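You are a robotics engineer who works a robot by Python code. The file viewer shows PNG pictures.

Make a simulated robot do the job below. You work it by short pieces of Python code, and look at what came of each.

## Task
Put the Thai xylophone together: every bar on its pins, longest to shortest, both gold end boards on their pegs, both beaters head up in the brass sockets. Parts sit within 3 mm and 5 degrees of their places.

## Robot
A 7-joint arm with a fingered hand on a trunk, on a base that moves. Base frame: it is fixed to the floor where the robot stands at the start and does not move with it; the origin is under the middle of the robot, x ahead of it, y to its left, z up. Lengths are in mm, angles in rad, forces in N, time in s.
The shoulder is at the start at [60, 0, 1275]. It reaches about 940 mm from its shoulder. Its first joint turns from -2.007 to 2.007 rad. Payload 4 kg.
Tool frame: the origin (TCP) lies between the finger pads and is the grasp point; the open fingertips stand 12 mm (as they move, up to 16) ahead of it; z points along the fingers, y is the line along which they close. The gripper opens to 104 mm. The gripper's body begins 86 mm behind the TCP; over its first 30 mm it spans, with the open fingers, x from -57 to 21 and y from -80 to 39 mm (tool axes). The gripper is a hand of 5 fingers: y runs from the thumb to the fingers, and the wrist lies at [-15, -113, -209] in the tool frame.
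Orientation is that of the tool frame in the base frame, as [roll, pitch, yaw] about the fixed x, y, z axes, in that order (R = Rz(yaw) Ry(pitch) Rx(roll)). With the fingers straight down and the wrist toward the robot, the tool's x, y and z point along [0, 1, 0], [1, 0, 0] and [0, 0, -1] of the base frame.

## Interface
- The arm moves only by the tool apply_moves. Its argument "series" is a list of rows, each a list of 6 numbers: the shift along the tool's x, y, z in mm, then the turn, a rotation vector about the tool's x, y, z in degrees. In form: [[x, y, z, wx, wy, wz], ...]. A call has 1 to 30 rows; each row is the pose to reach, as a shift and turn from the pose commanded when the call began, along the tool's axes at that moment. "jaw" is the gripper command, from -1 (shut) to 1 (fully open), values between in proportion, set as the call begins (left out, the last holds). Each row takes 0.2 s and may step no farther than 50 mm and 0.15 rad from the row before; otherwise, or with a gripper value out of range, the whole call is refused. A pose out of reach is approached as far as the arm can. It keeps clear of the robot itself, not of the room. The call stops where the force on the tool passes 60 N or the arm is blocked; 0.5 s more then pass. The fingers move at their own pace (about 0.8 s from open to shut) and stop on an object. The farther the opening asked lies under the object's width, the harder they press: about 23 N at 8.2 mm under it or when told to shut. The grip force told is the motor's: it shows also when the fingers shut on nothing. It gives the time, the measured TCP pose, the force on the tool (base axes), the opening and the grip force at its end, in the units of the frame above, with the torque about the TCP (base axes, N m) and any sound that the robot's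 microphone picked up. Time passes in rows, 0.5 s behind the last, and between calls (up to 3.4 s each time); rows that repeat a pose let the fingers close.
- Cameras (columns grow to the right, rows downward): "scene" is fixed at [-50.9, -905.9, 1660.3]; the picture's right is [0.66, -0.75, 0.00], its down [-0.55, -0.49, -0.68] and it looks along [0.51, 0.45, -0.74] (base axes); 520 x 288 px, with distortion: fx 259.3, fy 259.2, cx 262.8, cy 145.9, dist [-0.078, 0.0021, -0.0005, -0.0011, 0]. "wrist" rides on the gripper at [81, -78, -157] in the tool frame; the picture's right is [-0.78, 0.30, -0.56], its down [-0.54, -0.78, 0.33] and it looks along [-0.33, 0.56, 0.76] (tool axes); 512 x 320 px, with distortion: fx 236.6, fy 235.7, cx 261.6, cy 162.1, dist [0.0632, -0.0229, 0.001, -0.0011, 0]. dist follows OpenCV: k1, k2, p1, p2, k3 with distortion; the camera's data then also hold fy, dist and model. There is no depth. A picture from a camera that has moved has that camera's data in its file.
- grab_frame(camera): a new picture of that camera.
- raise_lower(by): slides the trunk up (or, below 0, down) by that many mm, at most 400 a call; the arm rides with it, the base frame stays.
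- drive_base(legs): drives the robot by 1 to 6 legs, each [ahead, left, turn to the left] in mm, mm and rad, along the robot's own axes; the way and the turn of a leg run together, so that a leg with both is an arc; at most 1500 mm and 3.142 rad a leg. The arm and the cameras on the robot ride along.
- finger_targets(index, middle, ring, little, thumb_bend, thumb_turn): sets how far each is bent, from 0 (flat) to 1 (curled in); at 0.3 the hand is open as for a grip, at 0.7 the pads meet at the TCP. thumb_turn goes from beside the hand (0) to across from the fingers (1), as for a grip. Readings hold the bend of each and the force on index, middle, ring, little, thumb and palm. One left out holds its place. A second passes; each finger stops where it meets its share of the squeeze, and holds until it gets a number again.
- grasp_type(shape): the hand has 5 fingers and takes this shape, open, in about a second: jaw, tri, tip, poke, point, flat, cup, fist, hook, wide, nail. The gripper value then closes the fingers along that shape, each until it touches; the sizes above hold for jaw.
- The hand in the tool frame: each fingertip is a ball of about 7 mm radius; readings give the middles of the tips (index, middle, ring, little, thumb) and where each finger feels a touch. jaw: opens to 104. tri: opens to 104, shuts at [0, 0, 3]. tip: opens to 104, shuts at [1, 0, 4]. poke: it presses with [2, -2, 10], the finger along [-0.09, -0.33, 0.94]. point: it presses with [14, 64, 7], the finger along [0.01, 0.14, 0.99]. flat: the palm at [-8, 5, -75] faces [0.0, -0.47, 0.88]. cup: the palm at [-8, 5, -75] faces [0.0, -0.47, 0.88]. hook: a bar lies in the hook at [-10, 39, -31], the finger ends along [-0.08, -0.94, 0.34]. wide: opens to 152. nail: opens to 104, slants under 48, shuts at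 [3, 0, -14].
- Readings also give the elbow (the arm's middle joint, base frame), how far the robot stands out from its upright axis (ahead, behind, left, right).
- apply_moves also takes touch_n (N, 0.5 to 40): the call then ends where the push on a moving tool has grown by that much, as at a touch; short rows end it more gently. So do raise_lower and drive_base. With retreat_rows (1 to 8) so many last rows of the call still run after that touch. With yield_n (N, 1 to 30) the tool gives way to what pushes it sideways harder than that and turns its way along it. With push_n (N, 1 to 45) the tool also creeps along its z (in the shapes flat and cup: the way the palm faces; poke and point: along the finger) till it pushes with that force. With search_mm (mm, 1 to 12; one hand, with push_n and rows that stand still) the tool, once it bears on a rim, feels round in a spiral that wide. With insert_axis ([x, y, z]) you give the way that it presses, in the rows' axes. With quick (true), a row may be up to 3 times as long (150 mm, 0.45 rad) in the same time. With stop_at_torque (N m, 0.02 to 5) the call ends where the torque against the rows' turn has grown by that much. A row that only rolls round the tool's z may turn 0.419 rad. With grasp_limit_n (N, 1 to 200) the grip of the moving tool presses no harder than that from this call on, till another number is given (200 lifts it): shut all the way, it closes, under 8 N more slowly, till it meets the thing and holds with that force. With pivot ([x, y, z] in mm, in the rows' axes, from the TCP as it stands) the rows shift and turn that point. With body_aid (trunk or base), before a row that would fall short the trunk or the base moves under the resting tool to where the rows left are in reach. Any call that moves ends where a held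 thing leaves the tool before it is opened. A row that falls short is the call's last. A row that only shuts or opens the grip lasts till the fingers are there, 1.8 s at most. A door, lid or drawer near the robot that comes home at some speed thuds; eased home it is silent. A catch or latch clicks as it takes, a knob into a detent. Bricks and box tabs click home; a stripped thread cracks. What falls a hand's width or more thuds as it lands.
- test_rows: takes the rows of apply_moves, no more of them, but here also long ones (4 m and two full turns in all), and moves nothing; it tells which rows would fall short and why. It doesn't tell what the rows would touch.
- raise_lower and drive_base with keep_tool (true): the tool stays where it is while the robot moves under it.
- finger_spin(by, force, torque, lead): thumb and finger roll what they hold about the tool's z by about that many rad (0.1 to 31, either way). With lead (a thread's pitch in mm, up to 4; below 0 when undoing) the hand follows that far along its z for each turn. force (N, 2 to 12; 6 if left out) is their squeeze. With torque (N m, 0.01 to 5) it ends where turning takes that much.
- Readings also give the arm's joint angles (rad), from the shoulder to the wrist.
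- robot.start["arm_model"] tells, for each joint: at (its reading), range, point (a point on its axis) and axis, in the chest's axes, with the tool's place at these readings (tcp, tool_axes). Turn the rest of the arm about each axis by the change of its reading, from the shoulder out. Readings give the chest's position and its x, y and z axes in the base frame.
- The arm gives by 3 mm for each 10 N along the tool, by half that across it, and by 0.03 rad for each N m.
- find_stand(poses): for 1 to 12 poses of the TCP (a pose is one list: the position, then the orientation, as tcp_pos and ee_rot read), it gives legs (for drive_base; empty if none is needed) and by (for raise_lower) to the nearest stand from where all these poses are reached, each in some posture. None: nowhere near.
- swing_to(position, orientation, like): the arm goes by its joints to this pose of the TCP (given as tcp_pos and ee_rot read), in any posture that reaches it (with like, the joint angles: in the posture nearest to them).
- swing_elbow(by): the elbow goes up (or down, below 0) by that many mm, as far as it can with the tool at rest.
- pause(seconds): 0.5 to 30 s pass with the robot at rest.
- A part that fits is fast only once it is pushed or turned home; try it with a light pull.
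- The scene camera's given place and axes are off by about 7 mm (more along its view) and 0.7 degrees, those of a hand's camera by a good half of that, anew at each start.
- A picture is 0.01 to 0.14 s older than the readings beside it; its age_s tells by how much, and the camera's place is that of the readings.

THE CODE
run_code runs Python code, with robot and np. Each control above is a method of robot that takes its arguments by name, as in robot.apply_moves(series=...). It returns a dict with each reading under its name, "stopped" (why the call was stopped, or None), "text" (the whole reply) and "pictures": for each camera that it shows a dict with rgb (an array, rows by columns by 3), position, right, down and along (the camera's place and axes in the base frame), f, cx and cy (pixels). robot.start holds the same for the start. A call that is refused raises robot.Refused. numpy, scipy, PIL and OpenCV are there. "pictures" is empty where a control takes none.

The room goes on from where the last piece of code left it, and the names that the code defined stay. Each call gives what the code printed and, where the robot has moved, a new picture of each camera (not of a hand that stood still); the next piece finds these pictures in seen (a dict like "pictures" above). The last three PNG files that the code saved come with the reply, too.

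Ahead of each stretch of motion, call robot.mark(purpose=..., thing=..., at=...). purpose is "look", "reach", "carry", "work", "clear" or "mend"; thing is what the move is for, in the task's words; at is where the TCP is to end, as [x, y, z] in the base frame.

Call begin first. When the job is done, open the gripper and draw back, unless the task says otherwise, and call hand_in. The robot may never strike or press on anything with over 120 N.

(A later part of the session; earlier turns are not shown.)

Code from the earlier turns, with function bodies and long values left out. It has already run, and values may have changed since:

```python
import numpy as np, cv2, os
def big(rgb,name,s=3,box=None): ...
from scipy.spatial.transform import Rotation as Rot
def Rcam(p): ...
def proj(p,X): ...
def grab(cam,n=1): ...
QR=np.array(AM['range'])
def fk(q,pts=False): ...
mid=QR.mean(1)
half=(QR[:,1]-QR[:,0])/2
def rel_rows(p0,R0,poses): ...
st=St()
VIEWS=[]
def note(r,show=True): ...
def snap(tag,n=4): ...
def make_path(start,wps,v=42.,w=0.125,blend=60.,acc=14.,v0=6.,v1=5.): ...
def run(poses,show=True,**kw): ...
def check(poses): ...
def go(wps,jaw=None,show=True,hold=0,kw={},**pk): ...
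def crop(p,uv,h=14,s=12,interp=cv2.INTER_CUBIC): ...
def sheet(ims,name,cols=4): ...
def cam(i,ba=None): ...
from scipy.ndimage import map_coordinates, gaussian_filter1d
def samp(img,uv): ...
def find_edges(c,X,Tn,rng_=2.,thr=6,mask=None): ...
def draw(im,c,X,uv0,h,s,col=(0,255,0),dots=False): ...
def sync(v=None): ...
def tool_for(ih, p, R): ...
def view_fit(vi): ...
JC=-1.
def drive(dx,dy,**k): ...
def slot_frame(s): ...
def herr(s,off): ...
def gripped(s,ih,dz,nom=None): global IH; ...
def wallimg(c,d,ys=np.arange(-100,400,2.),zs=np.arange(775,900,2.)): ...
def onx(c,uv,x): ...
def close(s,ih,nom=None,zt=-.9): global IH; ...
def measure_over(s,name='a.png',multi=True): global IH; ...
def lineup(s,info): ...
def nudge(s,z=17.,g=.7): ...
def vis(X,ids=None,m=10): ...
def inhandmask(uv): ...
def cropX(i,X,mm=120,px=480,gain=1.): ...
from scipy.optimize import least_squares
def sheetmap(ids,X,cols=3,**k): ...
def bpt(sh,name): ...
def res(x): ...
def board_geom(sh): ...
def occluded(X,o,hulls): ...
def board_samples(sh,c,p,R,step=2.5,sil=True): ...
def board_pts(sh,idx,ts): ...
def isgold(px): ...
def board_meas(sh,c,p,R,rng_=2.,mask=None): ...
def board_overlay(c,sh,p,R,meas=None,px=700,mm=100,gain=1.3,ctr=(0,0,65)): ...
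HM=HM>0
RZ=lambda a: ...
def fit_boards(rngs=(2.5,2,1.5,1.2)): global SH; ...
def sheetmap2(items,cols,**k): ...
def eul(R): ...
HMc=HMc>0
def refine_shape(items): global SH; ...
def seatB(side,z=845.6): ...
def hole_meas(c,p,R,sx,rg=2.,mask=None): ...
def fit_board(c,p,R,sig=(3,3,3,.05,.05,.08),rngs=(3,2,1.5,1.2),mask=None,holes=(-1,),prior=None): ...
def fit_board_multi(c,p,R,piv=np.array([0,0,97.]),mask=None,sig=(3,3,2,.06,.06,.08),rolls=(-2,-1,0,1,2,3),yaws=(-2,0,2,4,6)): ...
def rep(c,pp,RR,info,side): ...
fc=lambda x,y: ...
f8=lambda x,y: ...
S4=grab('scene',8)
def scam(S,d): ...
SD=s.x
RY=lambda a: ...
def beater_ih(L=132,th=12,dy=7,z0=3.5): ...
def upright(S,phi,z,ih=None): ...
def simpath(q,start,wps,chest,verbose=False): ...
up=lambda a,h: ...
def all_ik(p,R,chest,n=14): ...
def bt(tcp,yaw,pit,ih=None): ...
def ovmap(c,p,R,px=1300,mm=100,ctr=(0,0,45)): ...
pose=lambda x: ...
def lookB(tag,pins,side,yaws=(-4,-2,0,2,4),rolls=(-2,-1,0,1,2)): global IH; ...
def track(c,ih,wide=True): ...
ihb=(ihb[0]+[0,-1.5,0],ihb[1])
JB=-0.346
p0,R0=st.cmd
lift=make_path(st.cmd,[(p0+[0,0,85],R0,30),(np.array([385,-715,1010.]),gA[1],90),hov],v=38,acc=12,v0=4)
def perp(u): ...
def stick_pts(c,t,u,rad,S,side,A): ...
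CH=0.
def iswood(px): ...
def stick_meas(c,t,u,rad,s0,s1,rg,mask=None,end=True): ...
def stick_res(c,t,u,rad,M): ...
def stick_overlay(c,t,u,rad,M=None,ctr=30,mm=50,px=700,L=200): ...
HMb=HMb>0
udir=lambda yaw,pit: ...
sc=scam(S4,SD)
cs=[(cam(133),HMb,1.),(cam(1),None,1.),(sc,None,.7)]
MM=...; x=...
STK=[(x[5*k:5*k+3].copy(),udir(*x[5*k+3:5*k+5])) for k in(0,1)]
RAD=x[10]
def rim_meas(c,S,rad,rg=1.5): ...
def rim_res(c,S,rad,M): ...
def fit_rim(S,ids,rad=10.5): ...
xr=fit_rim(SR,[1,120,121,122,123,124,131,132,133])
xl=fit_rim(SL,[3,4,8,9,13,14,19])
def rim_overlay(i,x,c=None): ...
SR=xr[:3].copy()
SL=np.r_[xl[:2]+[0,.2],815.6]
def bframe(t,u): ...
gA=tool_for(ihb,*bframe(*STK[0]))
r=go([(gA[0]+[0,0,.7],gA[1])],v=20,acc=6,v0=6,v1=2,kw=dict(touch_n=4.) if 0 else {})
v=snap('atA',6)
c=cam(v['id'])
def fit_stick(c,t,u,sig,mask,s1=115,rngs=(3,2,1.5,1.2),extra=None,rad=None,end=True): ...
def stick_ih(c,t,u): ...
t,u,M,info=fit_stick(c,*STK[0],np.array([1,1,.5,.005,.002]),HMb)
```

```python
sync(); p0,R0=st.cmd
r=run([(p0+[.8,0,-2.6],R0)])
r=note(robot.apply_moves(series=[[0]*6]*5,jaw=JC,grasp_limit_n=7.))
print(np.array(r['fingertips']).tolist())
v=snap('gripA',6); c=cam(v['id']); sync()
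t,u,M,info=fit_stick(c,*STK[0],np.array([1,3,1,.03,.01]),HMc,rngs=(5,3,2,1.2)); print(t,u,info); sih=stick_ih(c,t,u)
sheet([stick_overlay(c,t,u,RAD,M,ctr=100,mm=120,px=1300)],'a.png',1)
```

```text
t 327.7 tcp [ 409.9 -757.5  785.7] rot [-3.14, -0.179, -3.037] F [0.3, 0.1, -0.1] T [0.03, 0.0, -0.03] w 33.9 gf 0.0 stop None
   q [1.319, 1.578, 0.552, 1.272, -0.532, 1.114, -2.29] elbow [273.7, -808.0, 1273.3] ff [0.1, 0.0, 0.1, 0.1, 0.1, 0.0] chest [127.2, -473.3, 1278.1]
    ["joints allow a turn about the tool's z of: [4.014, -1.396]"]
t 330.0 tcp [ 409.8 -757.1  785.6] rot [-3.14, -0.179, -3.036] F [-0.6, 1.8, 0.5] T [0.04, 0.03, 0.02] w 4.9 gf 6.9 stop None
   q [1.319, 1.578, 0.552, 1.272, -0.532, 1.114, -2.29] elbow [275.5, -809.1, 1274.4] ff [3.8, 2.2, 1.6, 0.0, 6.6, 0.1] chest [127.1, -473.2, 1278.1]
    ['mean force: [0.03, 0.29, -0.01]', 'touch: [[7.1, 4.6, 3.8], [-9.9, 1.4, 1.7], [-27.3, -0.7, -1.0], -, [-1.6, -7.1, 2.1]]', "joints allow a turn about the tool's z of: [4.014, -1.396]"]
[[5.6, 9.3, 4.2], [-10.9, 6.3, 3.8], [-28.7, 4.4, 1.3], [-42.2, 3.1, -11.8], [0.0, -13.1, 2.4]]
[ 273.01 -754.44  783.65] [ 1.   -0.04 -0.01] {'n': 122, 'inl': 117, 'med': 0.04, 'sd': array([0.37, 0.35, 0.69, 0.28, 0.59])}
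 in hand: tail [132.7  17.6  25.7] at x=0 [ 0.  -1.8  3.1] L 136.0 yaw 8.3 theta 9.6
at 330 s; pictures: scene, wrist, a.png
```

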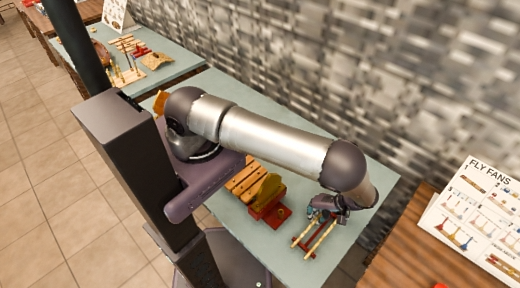

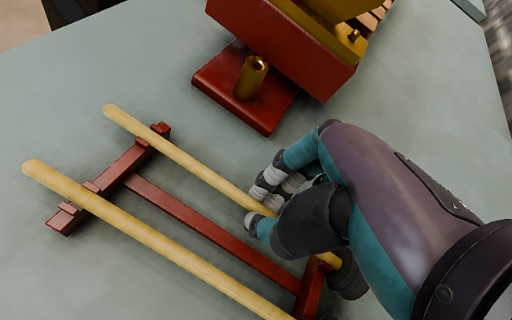

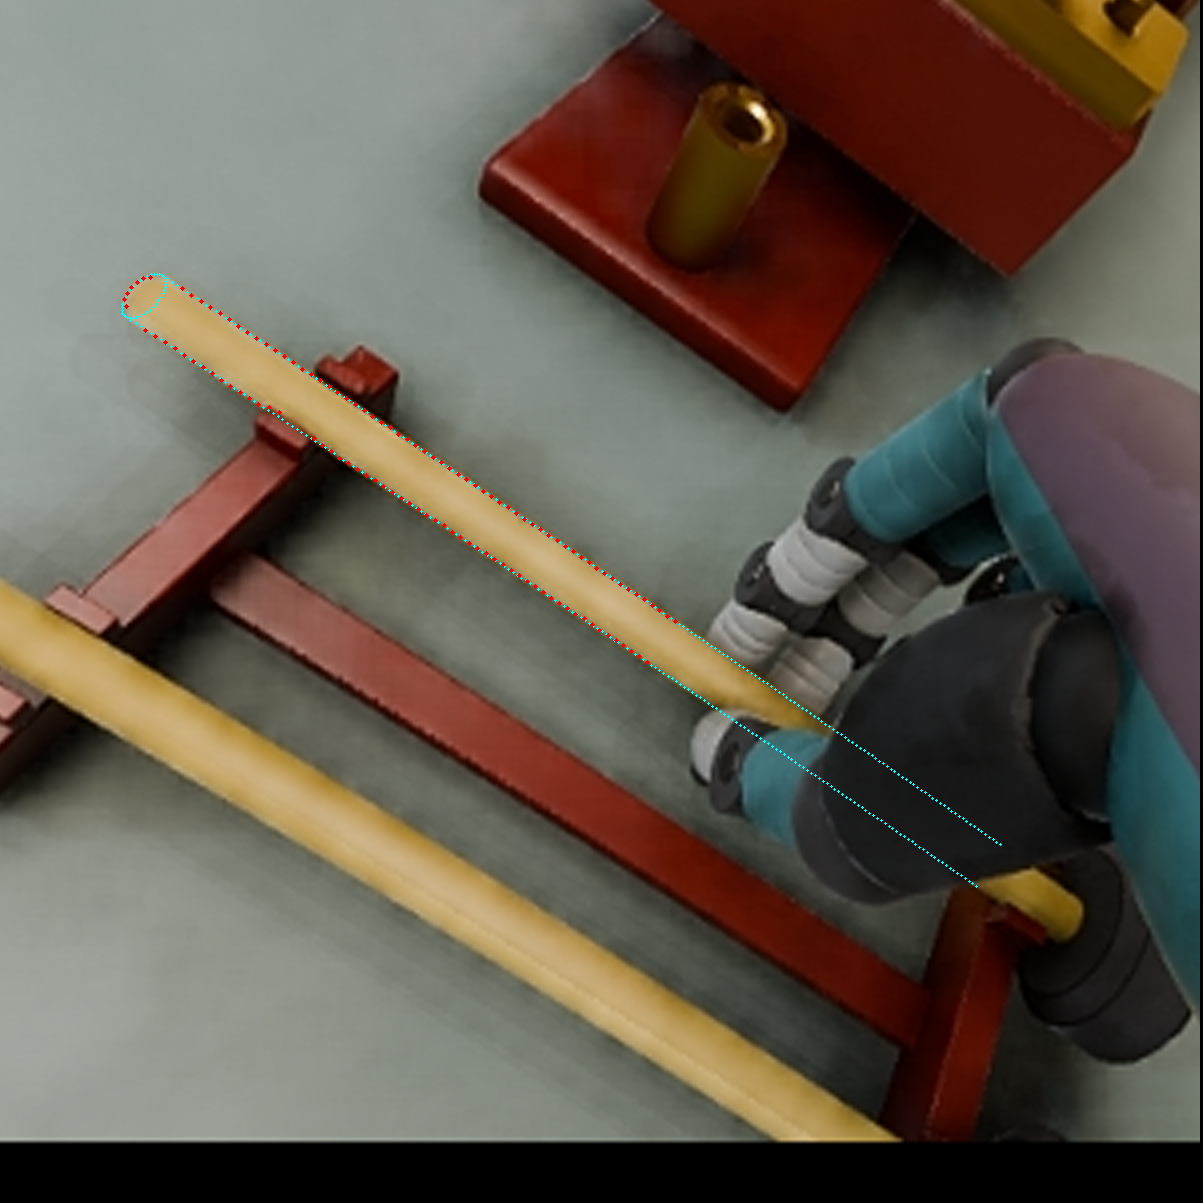

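```python
def ih_from(sih):
    tt,uu=sih; y=np.array([0,1.,0]); y-=uu*(y@uu); y/=np.linalg.norm(y); return tt,np.c_[uu,y,np.cross(uu,y)]
IHb=ih_from(sih)
# neck (stick meets head) from this picture
X0=t+u*100; uv0=proj(c,X0)[0]; d=(X0-c['position'])@Rcam(c); h=int(np.ceil(120*c['f']/d[2])); s_=max(1,int(1300/(2*h)))
S=np.arange(200,230,1.); print(np.round(np.c_[S,(proj(c,t+S[:,None]*u)-uv0+h)*s_-.5][::2]))
# clearance model
def box_d(P,c0,half,yaw=-2.36):
    q=np.abs((P-c0)@RZ(yaw))-half; return np.linalg.norm(np.maximum(q,0),axis=1)+np.minimum(q.max(1),0)
OBST={'table':([540,-250,730],[350,660,30]),'boardR':([343.4,-590.7,915],[60,6,71]),'blockR':([343.4,-590.7,808],[80,25,51]),'boardL':([370,79,915],[60,6,71]),'blockL':([370,79,808],[80,25,51]),
 'bars':([356,-256,815],[125,300,55]),'rack':([392,-788,773],[122,50,14]),'headB':([499,-821,783],[12,20,20]),'wall':([930,-250,1200],[35,2000,800])}
HANDS=np.array([[6,12,4,9],[-11,12,4,9],[-27,12,0,9],[-42,12,-12,9],[1,-15,3,9],[0,-32,-18,13],[0,-42,-50,24],[6,42,-40,13],[-42,40,-45,13],[6,28,-14,10],[-42,28,-25,10],[-18,-5,-95,42],[-16,-45,-125,42],[-15,-80,-165,45],[-15,-113,-209,58],[81,-78,-157,32],[45,-78,-157,25]])
def clear(poses,ih=None,obst=None,show=True):
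    out={}
    for k,(p,R) in enumerate(poses):
        H=HANDS
        if ih is not None: H=np.r_[H,[np.r_[ih[0]+ih[1][:,0]*s,5] for s in range(0,216,18)],[np.r_[ih[0]+ih[1][:,0]*228,22]]]
        P=p+H[:,:3]@R.T
        for n,(c0,hf) in (obst or OBST).items():
            d=box_d(P,np.array(c0,float),np.array(hf,float))-H[:,3]
            if n not in out or d.min()<out[n][0]: out[n]=(round(float(d.min())),k,int(d.argmin()))
    if show: print({k:v for k,v in out.items() if v[0]<90})
    return out
chest=np.array(st.r['chest position']); qn=np.array(st.r['joint angles'])
def ikn(p,R,qi,w3=None):
    def f(x):
        a,B=fk(x); return np.r_[a+chest-p,200*Rot.from_matrix(B@R.T).as_rotvec(),.3*(x-qi),.8*((x-mid)/half)**3]
    r=least_squares(f,qi,bounds=(QR[:,0],QR[:,1])); return r.x,np.linalg.norm(r.fun[:6])
p0,R0=st.cmd
qa,e=ikn(p0+[0,0,130],R0,qn); print(np.round(qa,2),e)
for phi in(135,150):
    uH=upright(SR,phi,880,IHb); qb,e=ikn(*uH,np.array([.3,1.4,0,1.5,-.2,1.5,1.3])); print(phi,np.round(qb,2),e)
    ps_=[(lambda a:(a[0]+chest,a[1]))(fk(qa+(qb-qa)*s)) for s in np.linspace(0,1,11)]
    for p,R in ps_:
        uu=R@IHb[1][:,0]; print('  ',np.round(p),'tail',np.round(p+R@IHb[0]),'yaw %.0f pitch %.0f'%(np.degrees(np.arctan2(uu[1],uu[0])),np.degrees(np.arcsin(uu[2]))))
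    clear(ps_,IHb); clear([upright(SR,phi,773,IHb)],IHb)
```

```text
[[ 200.  992.  867.]
 [ 202.  999.  873.]
 [ 204. 1007.  878.]
 [ 206. 1014.  883.]
 [ 208. 1022.  888.]
 [ 210. 1029.  893.]
 [ 212. 1036.  898.]
 [ 214. 1044.  903.]
 [ 216. 1051.  909.]
 [ 218. 1059.  914.]
 [ 220. 1066.  919.]
 [ 222. 1074.  924.]
 [ 224. 1081.  929.]
 [ 226. 1088.  934.]
 [ 228. 1096.  939.]]
[ 1.36  1.26  0.6   1.5  -0.42  1.2  -2.26] 0.001399041106534327
135 [ 0.3   1.24 -0.39  1.59 -0.17  1.6   1.13] 0.001689646718543189
   [ 409. -758.  915.] tail [ 273. -754.  914.] yaw -2 pitch -1
   [ 382. -735.  917.] tail [ 254. -706.  956.] yaw -14 pitch -18
   [ 358. -717.  926.] tail [ 255. -659.  995.] yaw -31 pitch -31
   [ 340. -701.  941.] tail [ 272. -616. 1023.] yaw -53 pitch -37
   [ 328. -687.  958.] tail [ 297. -577. 1032.] yaw -76 pitch -33
   [ 323. -674.  974.] tail [ 323. -546. 1020.] yaw -91 pitch -19
   [ 323. -663.  987.] tail [ 344. -529.  991.] yaw -100 pitch -0
   [ 325. -655.  997.] tail [ 354. -530.  952.] yaw -104 pitch 21
   [ 330. -650. 1004.] tail [ 355. -552.  913.] yaw -106 pitch 43
   [ 335. -650. 1010.] tail [ 349. -594.  886.] yaw -106 pitch 66
code110:35: RuntimeWarning: invalid value encountered in arcsin
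  uu=R@IHb[1][:,0]; print('  ',np.round(p),'tail',np.round(p+R@IHb[0]),'yaw %.0f pitch %.0f'%(np.degrees(np.arctan2(uu[1],uu[0])),np.degrees(np.arcsin(uu[2]))))
   [ 342. -654. 1016.] tail [ 341. -651.  880.] yaw 166 pitch nan
{'boardR': (-10, 8, 20), 'blockR': (22, 9, 17), 'bars': (37, 9, 17), 'rack': (67, 2, 29), 'headB': (74, 1, 29)}
{'table': (8, 0, 17), 'boardR': (34, 0, 5), 'blockR': (30, 0, 17), 'bars': (85, 0, 4), 'rack': (54, 0, 15), 'headB': (78, 0, 15)}
150 [ 0.15  1.23 -0.4   1.66 -0.27  1.49  1.11] 0.0011048190540891261
   [ 409. -758.  915.] tail [ 273. -754.  914.] yaw -2 pitch -1
   [ 384. -733.  915.] tail [ 256. -706.  953.] yaw -13 pitch -17
   [ 362. -713.  923.] tail [ 256. -660.  990.] yaw -28 pitch -31
   [ 344. -696.  936.] tail [ 269. -616. 1016.] yaw -49 pitch -36
   [ 333. -682.  952.] tail [ 289. -575. 1024.] yaw -69 pitch -32
   [ 326. -670.  968.] tail [ 308. -543. 1012.] yaw -84 pitch -18
   [ 324. -660.  981.] tail [ 323. -524.  983.] yaw -91 pitch 0
   [ 325. -653.  992.] tail [ 332. -525.  945.] yaw -94 pitch 21
   [ 329. -649. 1000.] tail [ 334. -548.  909.] yaw -94 pitch 43
   [ 335. -649. 1008.] tail [ 336. -592.  884.] yaw -93 pitch 66
   [ 343. -654. 1016.] tail [ 341. -651.  880.] yaw -179 pitch nan
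{'boardR': (-10, 9, 17), 'blockR': (20, 9, 17), 'bars': (34, 9, 17), 'rack': (65, 2, 29), 'headB': (74, 1, 29)}
{'table': (8, 0, 17), 'boardR': (20, 0, 6), 'blockR': (30, 0, 17), 'bars': (77, 0, 6), 'rack': (80, 0, 17)}
at 330 s; pictures: none, as the robot has not moved
```

```python
def hand_spheres(ih):
    H=HANDS
    if ih is not None: H=np.r_[H,[np.r_[ih[0]+ih[1][:,0]*s,5] for s in range(0,216,36)],[np.r_[ih[0]+ih[1][:,0]*228,22]]]
    return H
def opt_path(qa,end,ih,qb0,chest,N=9,obst=None,cl=60,q3=.35,wp=1.,free_end=False):
    H=hand_spheres(ih); obst=obst or OBST; OB=[(np.array(a,float),np.array(b,float)) for a,b in obst.values()]
    def f(x):
        Q=np.r_[[qa],x.reshape(-1,7)]; F=[fk(q) for q in Q]; P=np.array([a[0]+chest for a in F]); r=[]
        r.append((np.diff(Q,axis=0)*[1.5,1.5,1.5,1.5,1,1,.7]).ravel()*1.5); r.append(np.diff(Q,2,axis=0).ravel()*3); r.append(np.diff(P,axis=0).ravel()/70); r.append(np.diff(P,2,axis=0).ravel()/25)
        r.append((((Q-mid)/half)**6).ravel()*1.2); r.append((Q[:,2]-q3)*.25); r.append(np.maximum(0,.7-Q[:,5])*3)
        for k,(p,(_,R)) in enumerate(zip(P,F)):
            X=p+H[:,:3]@R.T; d=np.min([box_d(X,a,b) for a,b in OB],0)-H[:,3]; r.append(np.maximum(0,(cl if 0<k<len(P)-1 else 0)-d)/15)
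            if ih is not None: r.append([wp*4*max(0,np.sin(np.radians(60*(k/N)**1.6))-(R@ih[1][:,0])[2])])
        r.append((P[-1]-end[0])*1.); r.append(Rot.from_matrix(F[-1][1]@end[1].T).as_rotvec()*200)
        return np.concatenate(r)
    x0=np.linspace(qa,qb0,N+1)[1:].ravel(); s=least_squares(f,x0,max_nfev=40); Q=np.r_[[qa],s.x.reshape(-1,7)]
    return Q,[(fk(q)[0]+chest,fk(q)[1]) for q in Q]
def showpath(Q,ps_,ih):
    for q,(p,R) in zip(Q,ps_):
        uu=R@ih[1][:,0]; print('  ',np.round(p),'tail',np.round(p+R@ih[0]),'yaw %.0f pitch %.0f'%(np.degrees(np.arctan2(uu[1],uu[0])),np.degrees(np.arcsin(np.clip(uu[2],-1,1)))),np.round(q,2))
qa,e=ikn(p0+[0,0,90],R0,qn)
uH=upright(SR+[14,-14,0],138,858,IHb); qb,e=ikn(*uH,np.array([.5,1.4,0,1.5,-.5,1.5,1.3]))
import time; t0=time.time()
QA,PA=opt_path(qa,uH,IHb,qb,chest); showpath(QA,PA,IHb); clear(PA,IHb); print(time.time()-t0)
```

```text
[ 409. -758.  875.] tail [ 273. -754.  874.] yaw -2 pitch -1 [ 1.35  1.36  0.59  1.44 -0.46  1.17 -2.26]
   [ 414. -775.  894.] tail [ 289. -720.  902.] yaw -25 pitch -4 [ 1.28  1.21  0.51  1.57 -0.49  0.92 -1.76]
   [ 416. -787.  911.] tail [ 326. -685.  911.] yaw -50 pitch -1 [ 1.18  1.1   0.41  1.64 -0.51  0.75 -1.24]
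   [ 414. -792.  927.] tail [ 376. -662.  912.] yaw -75 pitch 6 [ 1.08  1.04  0.3   1.65 -0.51  0.7  -0.73]
   [ 409. -789.  942.] tail [ 428. -658.  909.] yaw -100 pitch 14 [ 0.99  1.01  0.2   1.64 -0.49  0.76 -0.25]
   [ 401. -776.  954.] tail [ 461. -666.  900.] yaw -120 pitch 23 [ 0.91  1.01  0.12  1.61 -0.47  0.89  0.16]
   [ 391. -756.  965.] tail [ 468. -678.  883.] yaw -136 pitch 37 [ 0.82  1.04  0.05  1.57 -0.45  1.06  0.53]
   [ 380. -731.  975.] tail [ 448. -685.  865.] yaw -148 pitch 53 [ 0.73  1.09 -0.01  1.54 -0.43  1.26  0.86]
   [ 368. -702.  984.] tail [ 407. -682.  855.] yaw -157 pitch 72 [ 0.64  1.16 -0.04  1.52 -0.43  1.47  1.14]
   [ 356. -668.  994.] tail [ 355. -665.  858.] yaw 159 pitch 90 [ 0.54  1.27 -0.05  1.49 -0.43  1.68  1.35]
{'table': (89, 0, 29), 'boardR': (47, 9, 5), 'blockR': (44, 9, 17), 'rack': (62, 0, 29), 'headB': (56, 0, 29)}
9.184532880783081
at 330 s; pictures: none, as the robot has not moved
```

```python
sync(); p0,R0=st.cmd
robot.mark(purpose='carry',thing='beater',at=[float(a) for a in upright(SR,138,773,IHb)[0]])
r=run([(p0+[0,0,z],R0) for z in(0,3,10,20,30,36)],grasp_limit_n=12.)
print(np.array(r['fingertips']).tolist())
def lookS(tag,sih,sig=np.array([3,3,3,.04,.04]),n=6):
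    v=snap(tag,n); c=cam(v['id']); p,R=c['tool']; best=None
    t0,u0=p+R@sih[0],R@sih[1]; L=-sih[0][0]/sih[1][0]; g=t0+L*u0; a,b=perp(u0)
    view=np.cross(g-c['position'],u0); view/=np.linalg.norm(view)
    for ang in(0,-2,2,-4,4,-7,7,-10,10):
        u1=u0+view*np.tan(np.radians(ang)); u1/=np.linalg.norm(u1)
        try: o=fit_stick(c,g-L*u1,u1,sig,HMc,s1=L-20,rngs=(4,3,2,1.2))
        except Exception as e: continue
        if best is None or o[3]['inl']>best[3]['inl']+3: best=o
    t,u,M,info=best; print(np.round(t,2),np.round(u,4),info); return c,t,u,M,stick_ih(c,t,u)
c,t,u,M,sih2=lookS('liftA',sih)
sheet([stick_overlay(c,t,u,RAD,M,ctr=100,mm=120,px=1300,L=218)],'a.png',1)
```

```text
t 331.6 tcp [ 408.5 -757.3  820.4] rot [-3.14, -0.179, -3.037] F [0.1, -0.5, 0.3] T [0.01, 0.03, 0.01] w 2.6 gf 12.1 stop None
   q [1.34, 1.489, 0.565, 1.356, -0.515, 1.126, -2.272] elbow [268.7, -811.9, 1306.3] ff [7.4, 2.6, 1.9, 0.0, 12.0, 0.0] chest [127.0, -473.3, 1278.1]
    ['touch: [[7.1, 3.9, 4.7], [-10.2, 0.8, 1.4], [-27.3, -1.2, -1.7], -, [0.0, -7.7, 2.2]]', "joints allow a turn about the tool's z of: [4.887, -1.571]"]
[[5.6, 9.3, 4.2], [-10.9, 6.3, 3.8], [-28.4, 2.9, 0.5], [-42.2, 3.1, -11.8], [0.9, -12.0, 3.3]]
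[ 272.96 -751.2   816.87] [ 1.   -0.05 -0.01] {'n': 123, 'inl': 118, 'med': 0.06, 'sd': array([0.67, 0.71, 1.38, 0.55, 1.13])}
 in hand: tail [131.   20.8  27.3] at x=0 [ 0.  -0.6  5.1] L 134.6 yaw 9.3 theta 9.5
at 332 s; pictures: scene, wrist, a.png
```

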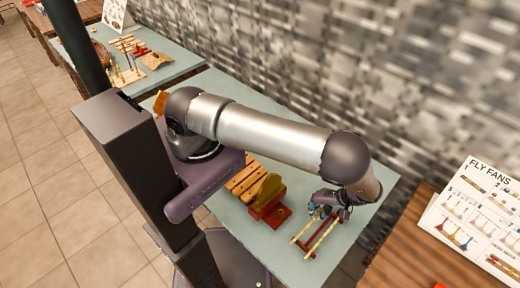

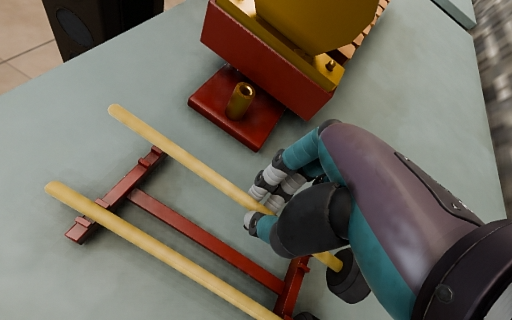

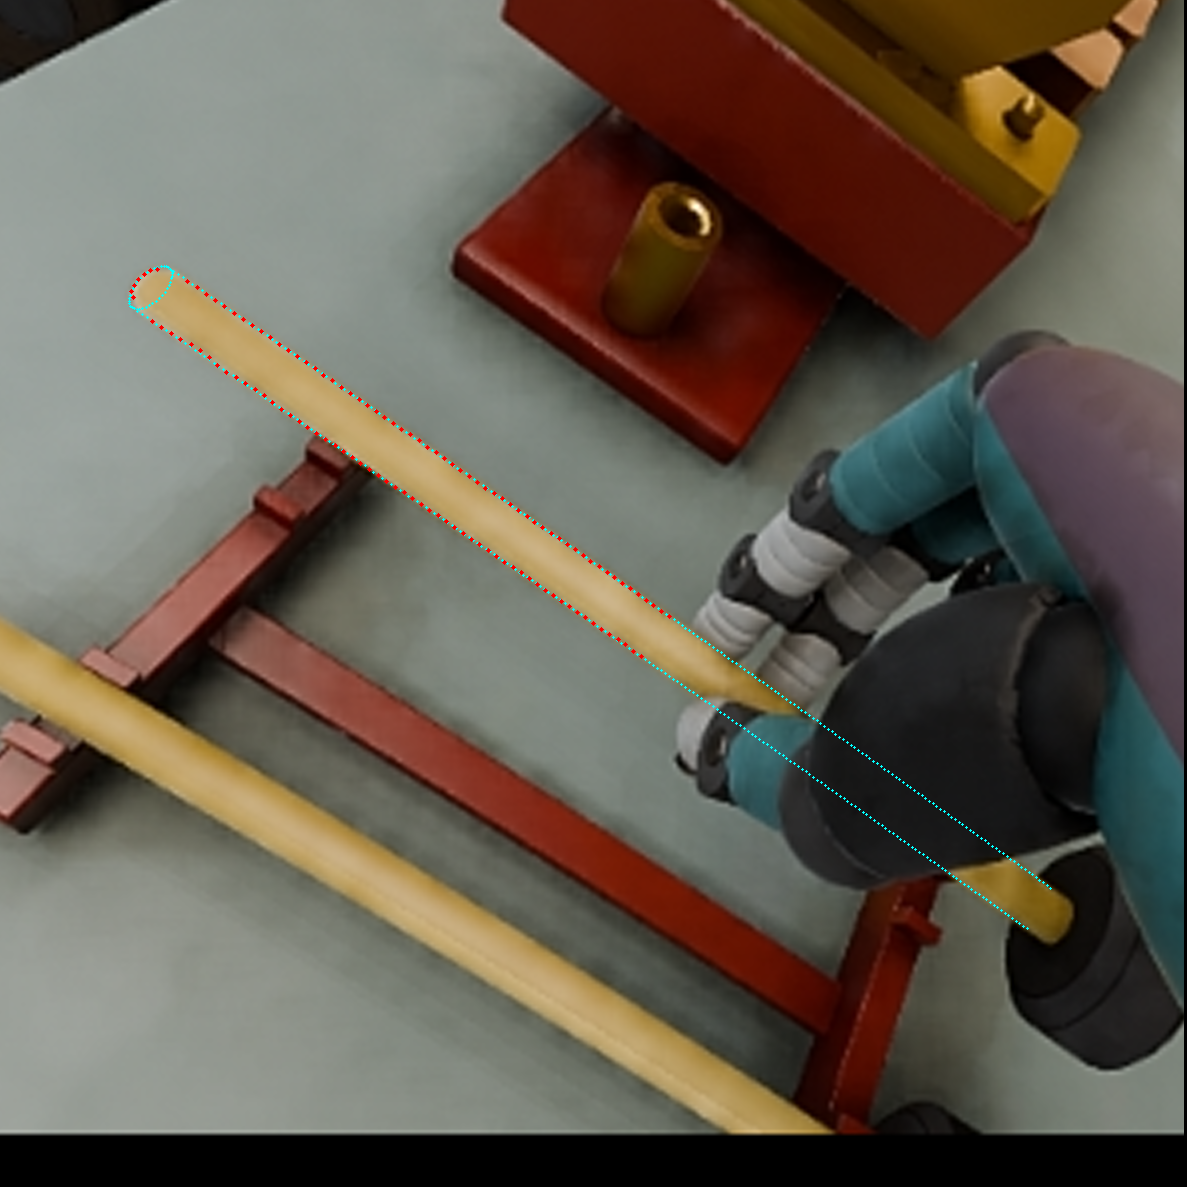

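```python
GP=np.array([0,-1.6,3.2]); GL=136.
def lookS(tag,sih,sig=np.array([4,4,4,.05,.05]),n=6,scene=False,v=None):
    v=v or snap(tag,n); c=cam(v['id']); p,R=c['tool']; best=None
    t0,u0=p+R@sih[0],R@sih[1]; L=-sih[0][0]/sih[1][0]; g=t0+L*u0; a,b=perp(u0)
    view=np.cross(g-c['position'],u0); view/=np.linalg.norm(view)
    def extra(t,u):
        tt,uu=R.T@(t-p),R.T@u; s=-tt[0]/uu[0]; return np.r_[((tt+s*uu)-GP)[1:]/.5,(s-GL)/.5]
    for ang in(0,-2,2,-4,4,-7,7,-10,10):
        u1=u0+view*np.tan(np.radians(ang)); u1/=np.linalg.norm(u1)
        try: o=fit_stick(c,g-L*u1,u1,sig,HMc,s1=L-20,rngs=(4,3,2,1.2),extra=extra)
        except Exception as e: continue
        if best is None or o[3]['inl']>best[3]['inl']+3: best=o
    t,u,M,info=best; print(np.round(t,2),np.round(u,4),info); return c,t,u,M,stick_ih(c,t,u)
c,t,u,M,sih=lookS('liftA',sih,v=VIEWS[-1]); IHb=ih_from(sih)
sync(); hov=upright(SR,138,828,IHb)
wps=[(a,b,40) for a,b in PA[:-1]]+[(PA[-1][0],hov[1],20),hov]
poses=make_path(st.cmd,wps,v=30,w=.125,acc=8); print(len(poses)); clear(poses,IHb); print(check(poses))
```

```text
[ 272.22 -750.35  815.22] [ 1.   -0.07  0.02] {'n': 123, 'inl': 118, 'med': 0.08, 'sd': array([0.39, 0.41, 0.79, 0.18, 0.37])}
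 in hand: tail [131.3  21.7  29.1] at x=0 [ 0.  -1.6  3.2] L 135.9 yaw 10.0 theta 11.0
37
{'table': (47, 0, 29), 'boardR': (32, 36, 5), 'blockR': (30, 36, 17), 'rack': (20, 0, 29), 'headB': (22, 0, 29)}
would fall short: row 24, 25, 26, 27, 28, 29, 30 (row 24: joint 6, 7 at its end (1 is at the shoulder); short by 5.0 mm and 1.833 rad; another posture of the arm reaches the last pose; with body_aid the robot looks for a place from which the rows are in reach)
fingertips at the last pose, as now bent (base frame): [[335.0, -657.0, 957.0], [332.0, -654.0, 974.0], [333.0, -655.0, 992.0], [338.0, -663.0, 1008.0], [348.0, -642.0, 966.0]]
at 332 s; pictures: scene, wrist
```

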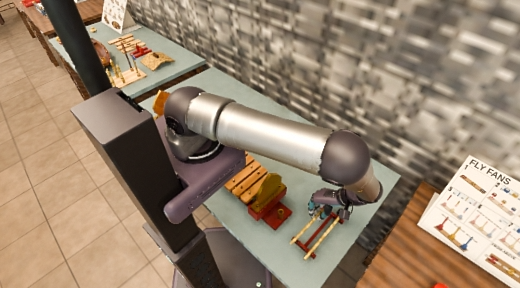

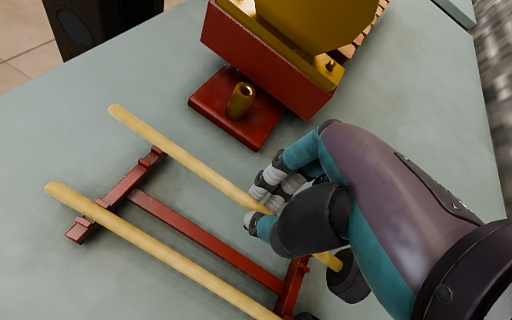

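```python
_rel=rel_rows if 'rel0' not in globals() else rel0; rel0=_rel
def rel_rows(p,R,poses):
    rows=np.array(rel0(p,R,poses),float); prev=np.zeros(3)
    for r_ in rows:
        w=r_[3:]; n=np.linalg.norm(w)
        if n>1e-6:
            alt=w*(n-360)/n
            if np.linalg.norm(alt-prev)<np.linalg.norm(w-prev): r_[3:]=alt
        prev=r_[3:].copy()
    return rows.tolist()
rows=np.array(rel_rows(*st.cmd,poses)); print(np.round(np.linalg.norm(rows[:,3:],axis=1)), np.round(np.linalg.norm(np.diff(rows[:,3:],axis=0),axis=1),1))
print(check(poses))
```

```text
[  0.   0.   2.   7.  13.  20.  27.  34.  41.  48.  55.  62.  69.  76.  83.  90.  97. 104. 111. 117. 124. 131. 138. 145. 152. 159. 166. 172. 179. 185. 191.
 196. 201. 205. 207. 207. 207.] [ 0.2  1.9  4.6  6.8  7.   7.   7.   7.   7.   7.   7.   7.   7.   7.   7.   7.1  7.1  7.   7.   7.1  7.1  7.   7.1  7.1  7.1  7.2  7.4  7.6  8.   8.6  9.2
 10.1 10.7  4.9  0.4  0. ]
every row is in reach
fingertips at the last pose, as now bent (base frame): [[335.0, -657.0, 957.0], [332.0, -654.0, 974.0], [333.0, -655.0, 992.0], [338.0, -663.0, 1008.0], [348.0, -642.0, 966.0]]
at 332 s; pictures: scene, wrist
```

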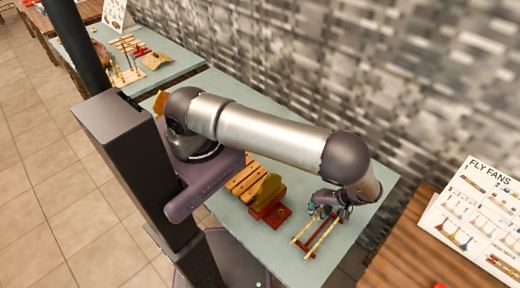

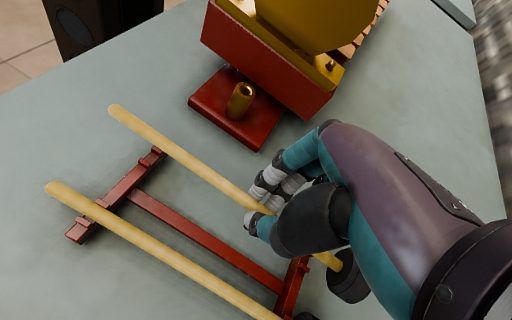

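```python
wps=[(a,b,40) for a,b in PA[:8]]+[PA[8]]
poses=make_path(st.cmd,wps,v=34,w=.13,acc=9); rows=np.array(rel_rows(*st.cmd,poses)); print(len(poses),np.round(np.linalg.norm(np.diff(rows[:,3:],axis=0),axis=1),1))
assert len(poses)<=30
print(check(poses))
r=run(poses); print(np.array(r['fingertips']).tolist())
c,t,u,M,sih=lookS('turnA',sih); IHb=ih_from(sih)
sheet([stick_overlay(c,t,u,RAD,M,ctr=100,mm=120,px=1300,L=218)],'a.png',1)
```

```text
32 [0.3 2.2 5.5 7.3 7.4 7.3 7.3 7.4 7.4 7.4 7.4 7.4 7.4 7.4 7.4 7.4 7.4 7.4 7.4 7.4 7.4 7.4 7.5 7.5 7.6 7.9 8.1 8.6 7.4 5.1 2.6]
Traceback (most recent call last):
  File "code115", line 3, in <module>
    assert len(poses)<=30
           ^^^^^^^^^^^^^^
AssertionError
at 332 s; pictures: none, as the robot has not moved
```

```python
mid78=((PA[7][0]+PA[8][0])/2,Rot.from_matrix([PA[7][1],PA[8][1]]).mean().as_matrix())
wps=[(a,b,40) for a,b in PA[:8]]+[mid78]
poses=make_path(st.cmd,wps,v=35,w=.135,acc=9); rows=np.array(rel_rows(*st.cmd,poses)); print(len(poses),np.round(np.linalg.norm(np.diff(rows[:,3:],axis=0),axis=1),1),np.linalg.norm(rows[-1,3:]))
assert len(poses)<=30
print(check(poses))
r=run(poses); print(np.array(r['fingertips']).tolist())
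c,t,u,M,sih=lookS('turnA',sih); IHb=ih_from(sih)
sheet([stick_overlay(c,t,u,RAD,M,ctr=100,mm=120,px=1300,L=218)],'a.png',1)
```

```text
30 [0.3 2.1 5.5 7.6 7.6 7.6 7.6 7.6 7.6 7.6 7.6 7.6 7.6 7.6 7.6 7.6 7.6 7.6 7.6 7.6 7.6 7.7 7.7 7.8 8.  8.1 6.7 4.7 2.5] 189.12066087974208
every row is in reach
fingertips at the last pose, as now bent (base frame): [[370.0, -718.0, 970.0], [362.0, -719.0, 985.0], [356.0, -723.0, 1001.0], [355.0, -734.0, 1016.0], [378.0, -705.0, 985.0]]
t 338.4 tcp [ 373.7 -715.   980.5] rot [-2.118, 0.886, 0.339] F [-0.2, -0.8, -0.6] T [-0.02, 0.03, 0.03] w 2.4 gf 12.1 stop None
   q [0.377, 1.183, -0.449, 1.541, -0.065, 1.29, 0.719] elbow [489.7, -588.9, 1411.3] ff [7.4, 2.6, 1.9, 0.0, 12.0, 0.1] chest [129.5, -472.2, 1277.6]
    ['touch: [[6.8, 3.3, 3.4], [-10.3, 1.0, 2.3], [-27.6, -2.1, -2.2], -, [-0.3, -6.9, 2.7]]', "joints allow a turn about the tool's z of: [1.222, -2.793]"]
[[5.6, 9.3, 4.2], [-10.9, 6.3, 3.8], [-28.4, 2.9, 0.5], [-42.2, 3.1, -11.8], [0.0, -12.4, 3.0]]
[ 425.99 -681.17  858.91] [-0.39 -0.23  0.89] {'n': 70, 'inl': 63, 'med': 0.06, 'sd': array([2.02, 0.56, 0.85, 0.18, 0.96])}
 in hand: tail [132.1  17.8  28.9] at x=0 [ 0.  -1.7  3.2] L 136.0 yaw 8.4 theta 10.9
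at 338 s; pictures: scene, wrist, a.png
```

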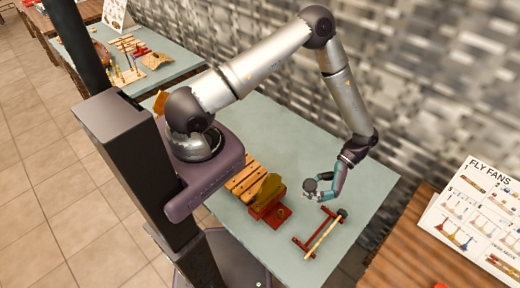

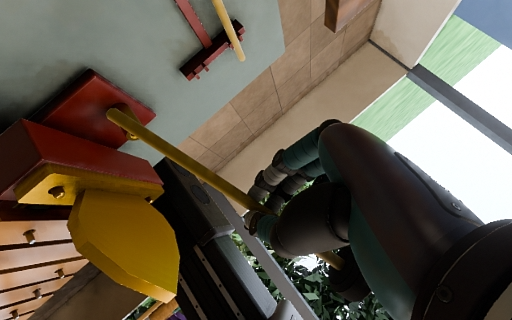

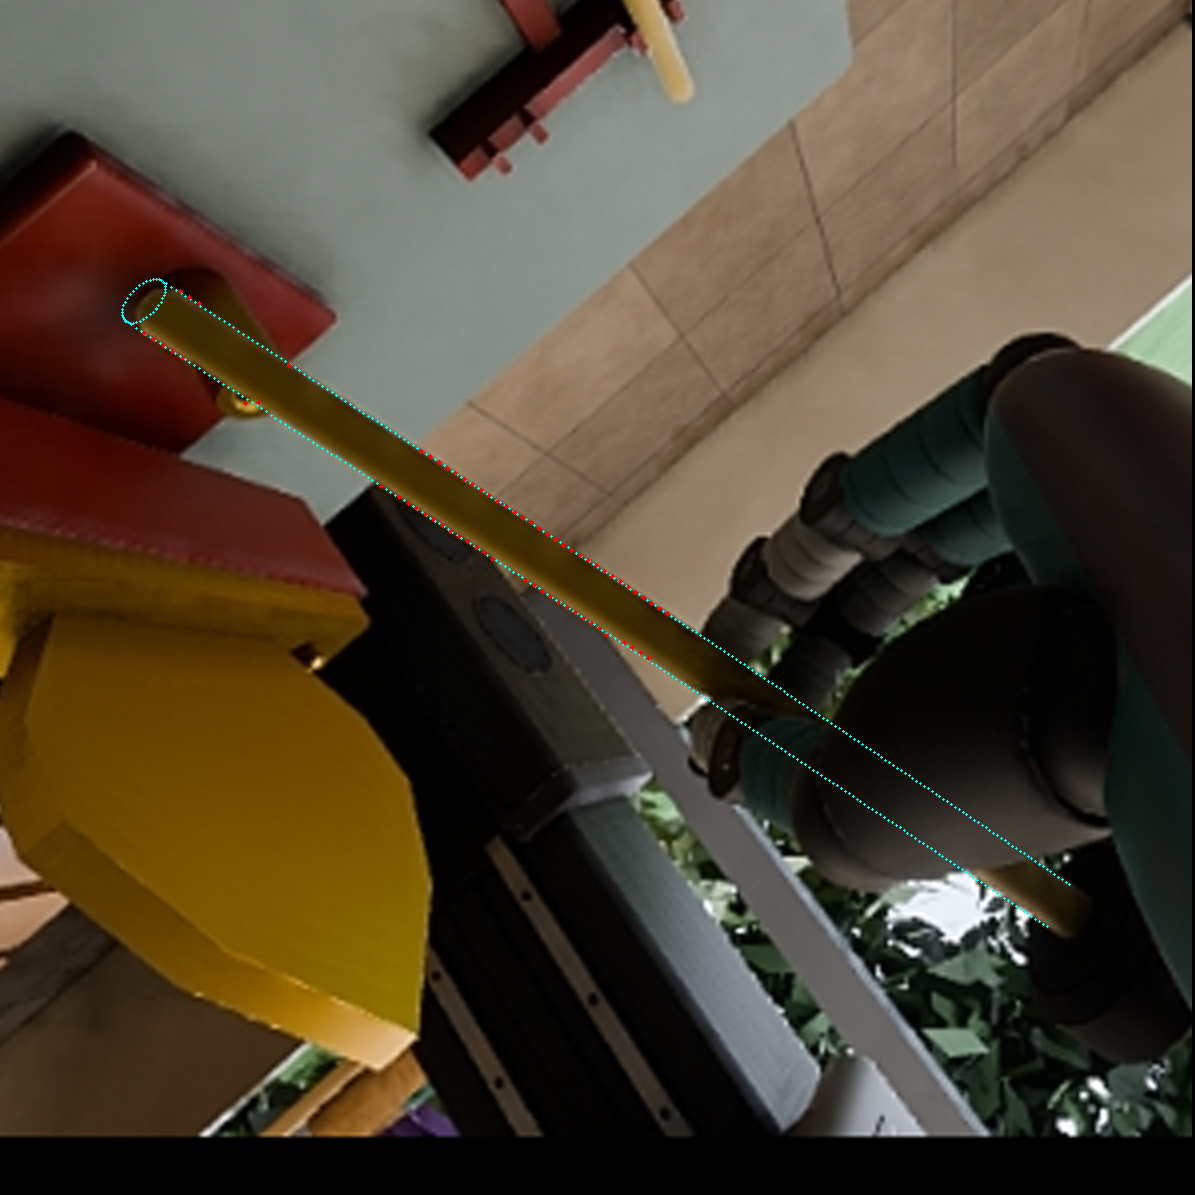

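```python
def iswood(px):
    r,g,b=px[...,0],px[...,1],px[...,2]; return (r>g*1.02)&(g>.6*r)&(g>b*1.22)&(r>18)
c,t,u,M,sih=lookS('turnA',(np.array([131.3,21.7,29.1]),(lambda a:a/np.linalg.norm(a))(np.array([0,-1.6,3.2])-np.array([131.3,21.7,29.1]))),v=VIEWS[-1]); IHb=ih_from(sih)
ims=[stick_overlay(c,t,u,RAD,M,ctr=15,mm=30,px=700,L=218)]
sync(); hov=upright(SR,138,828,IHb)
wps=[(PA[9][0]+[-4,4,-8],hov[1],25),hov]
poses=make_path(st.cmd,wps,v=26,w=.11,acc=7,v1=3); print(len(poses)); o=clear(poses,IHb); print(check(poses)); print(np.round([p+R@IHb[0] for p,R in poses]))
assert min(a[0] for a in o.values())>20
r=go(wps,v=26,w=.11,acc=7,v1=3); print(np.array(r['fingertips']).tolist())
c,t,u,M,sih=lookS('overSR',sih); IHb=ih_from(sih); print('tail-socket',t-SR)
ims.append(stick_overlay(c,t,u,RAD,M,ctr=5,mm=35,px=700,L=218)); ims.append(rim_overlay(0,np.r_[SR,11],c)); 
sheet([np.clip(i*1.5,0,255).astype(np.uint8) for i in ims],'a.png',2)
sc=scam(grab('scene',8),SD); sheet([stick_overlay(sc,t,u,RAD,None,ctr=80,mm=120,px=900,L=218),crop(sc,proj(sc,t+u*80)[0],36,12)],'b.png',2)
```

```text
[ 421.94 -680.31  857.55] [-0.36 -0.24  0.9 ] {'n': 115, 'inl': 93, 'med': 0.07, 'sd': array([0.67, 0.31, 0.68, 0.08, 0.4 ])}
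 in hand: tail [130.9  19.7  32.7] at x=0 [ 0.  -1.8  3.2] L 135.9 yaw 9.3 theta 12.5
8
{'table': (63, 7, 17), 'boardR': (32, 7, 5), 'blockR': (30, 7, 17), 'rack': (86, 1, 17)}
every row is in reach
fingertips at the last pose, as now bent (base frame): [[334.0, -658.0, 956.0], [332.0, -655.0, 973.0], [332.0, -655.0, 991.0], [337.0, -662.0, 1007.0], [347.0, -643.0, 966.0]]
[[ 416. -679.  856.]
 [ 407. -676.  854.]
 [ 392. -672.  851.]
 [ 376. -668.  850.]
 [ 359. -663.  848.]
 [ 349. -657.  841.]
 [ 343. -653.  833.]
 [ 341. -651.  828.]]
t 340.4 tcp [ 340.9 -654.2  965.2] rot [-2.527, 1.299, -0.14] F [0.5, 1.0, -0.9] T [0.02, -0.02, 0.0] w 2.3 gf 12.0 stop None
   q [0.192, 1.382, -0.497, 1.552, -0.028, 1.478, 1.063] elbow [525.3, -537.9, 1342.4] ff [7.4, 2.6, 1.9, 0.0, 11.9, 0.0] chest [129.6, -471.8, 1277.6]
    ['touch: [[7.6, 4.2, 5.2], [-10.4, 1.0, 2.9], [-26.9, -2.1, -1.9], -, [0.0, -7.6, 2.9]]', "joints allow a turn about the tool's z of: [0.873, -3.491]"]
[[5.6, 9.3, 4.2], [-10.9, 6.3, 3.8], [-28.4, 2.9, 0.5], [-42.2, 3.1, -11.8], [0.0, -12.4, 3.0]]
[ 351.45 -653.72  835.91] [-0.09  0.02  1.  ] {'n': 104, 'inl': 67, 'med': 0.27, 'sd': array([2.17, 0.71, 1.17, 0.35, 1.05])}
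 in hand: tail [127.1  12.9  21.6] at x=0 [-0.  -1.7  3.3] L 129.2 yaw 6.6 theta 8.2
tail-socket [10.5  -2.96 20.45]
at 340 s; pictures: scene, wrist, a.png, b.png
```

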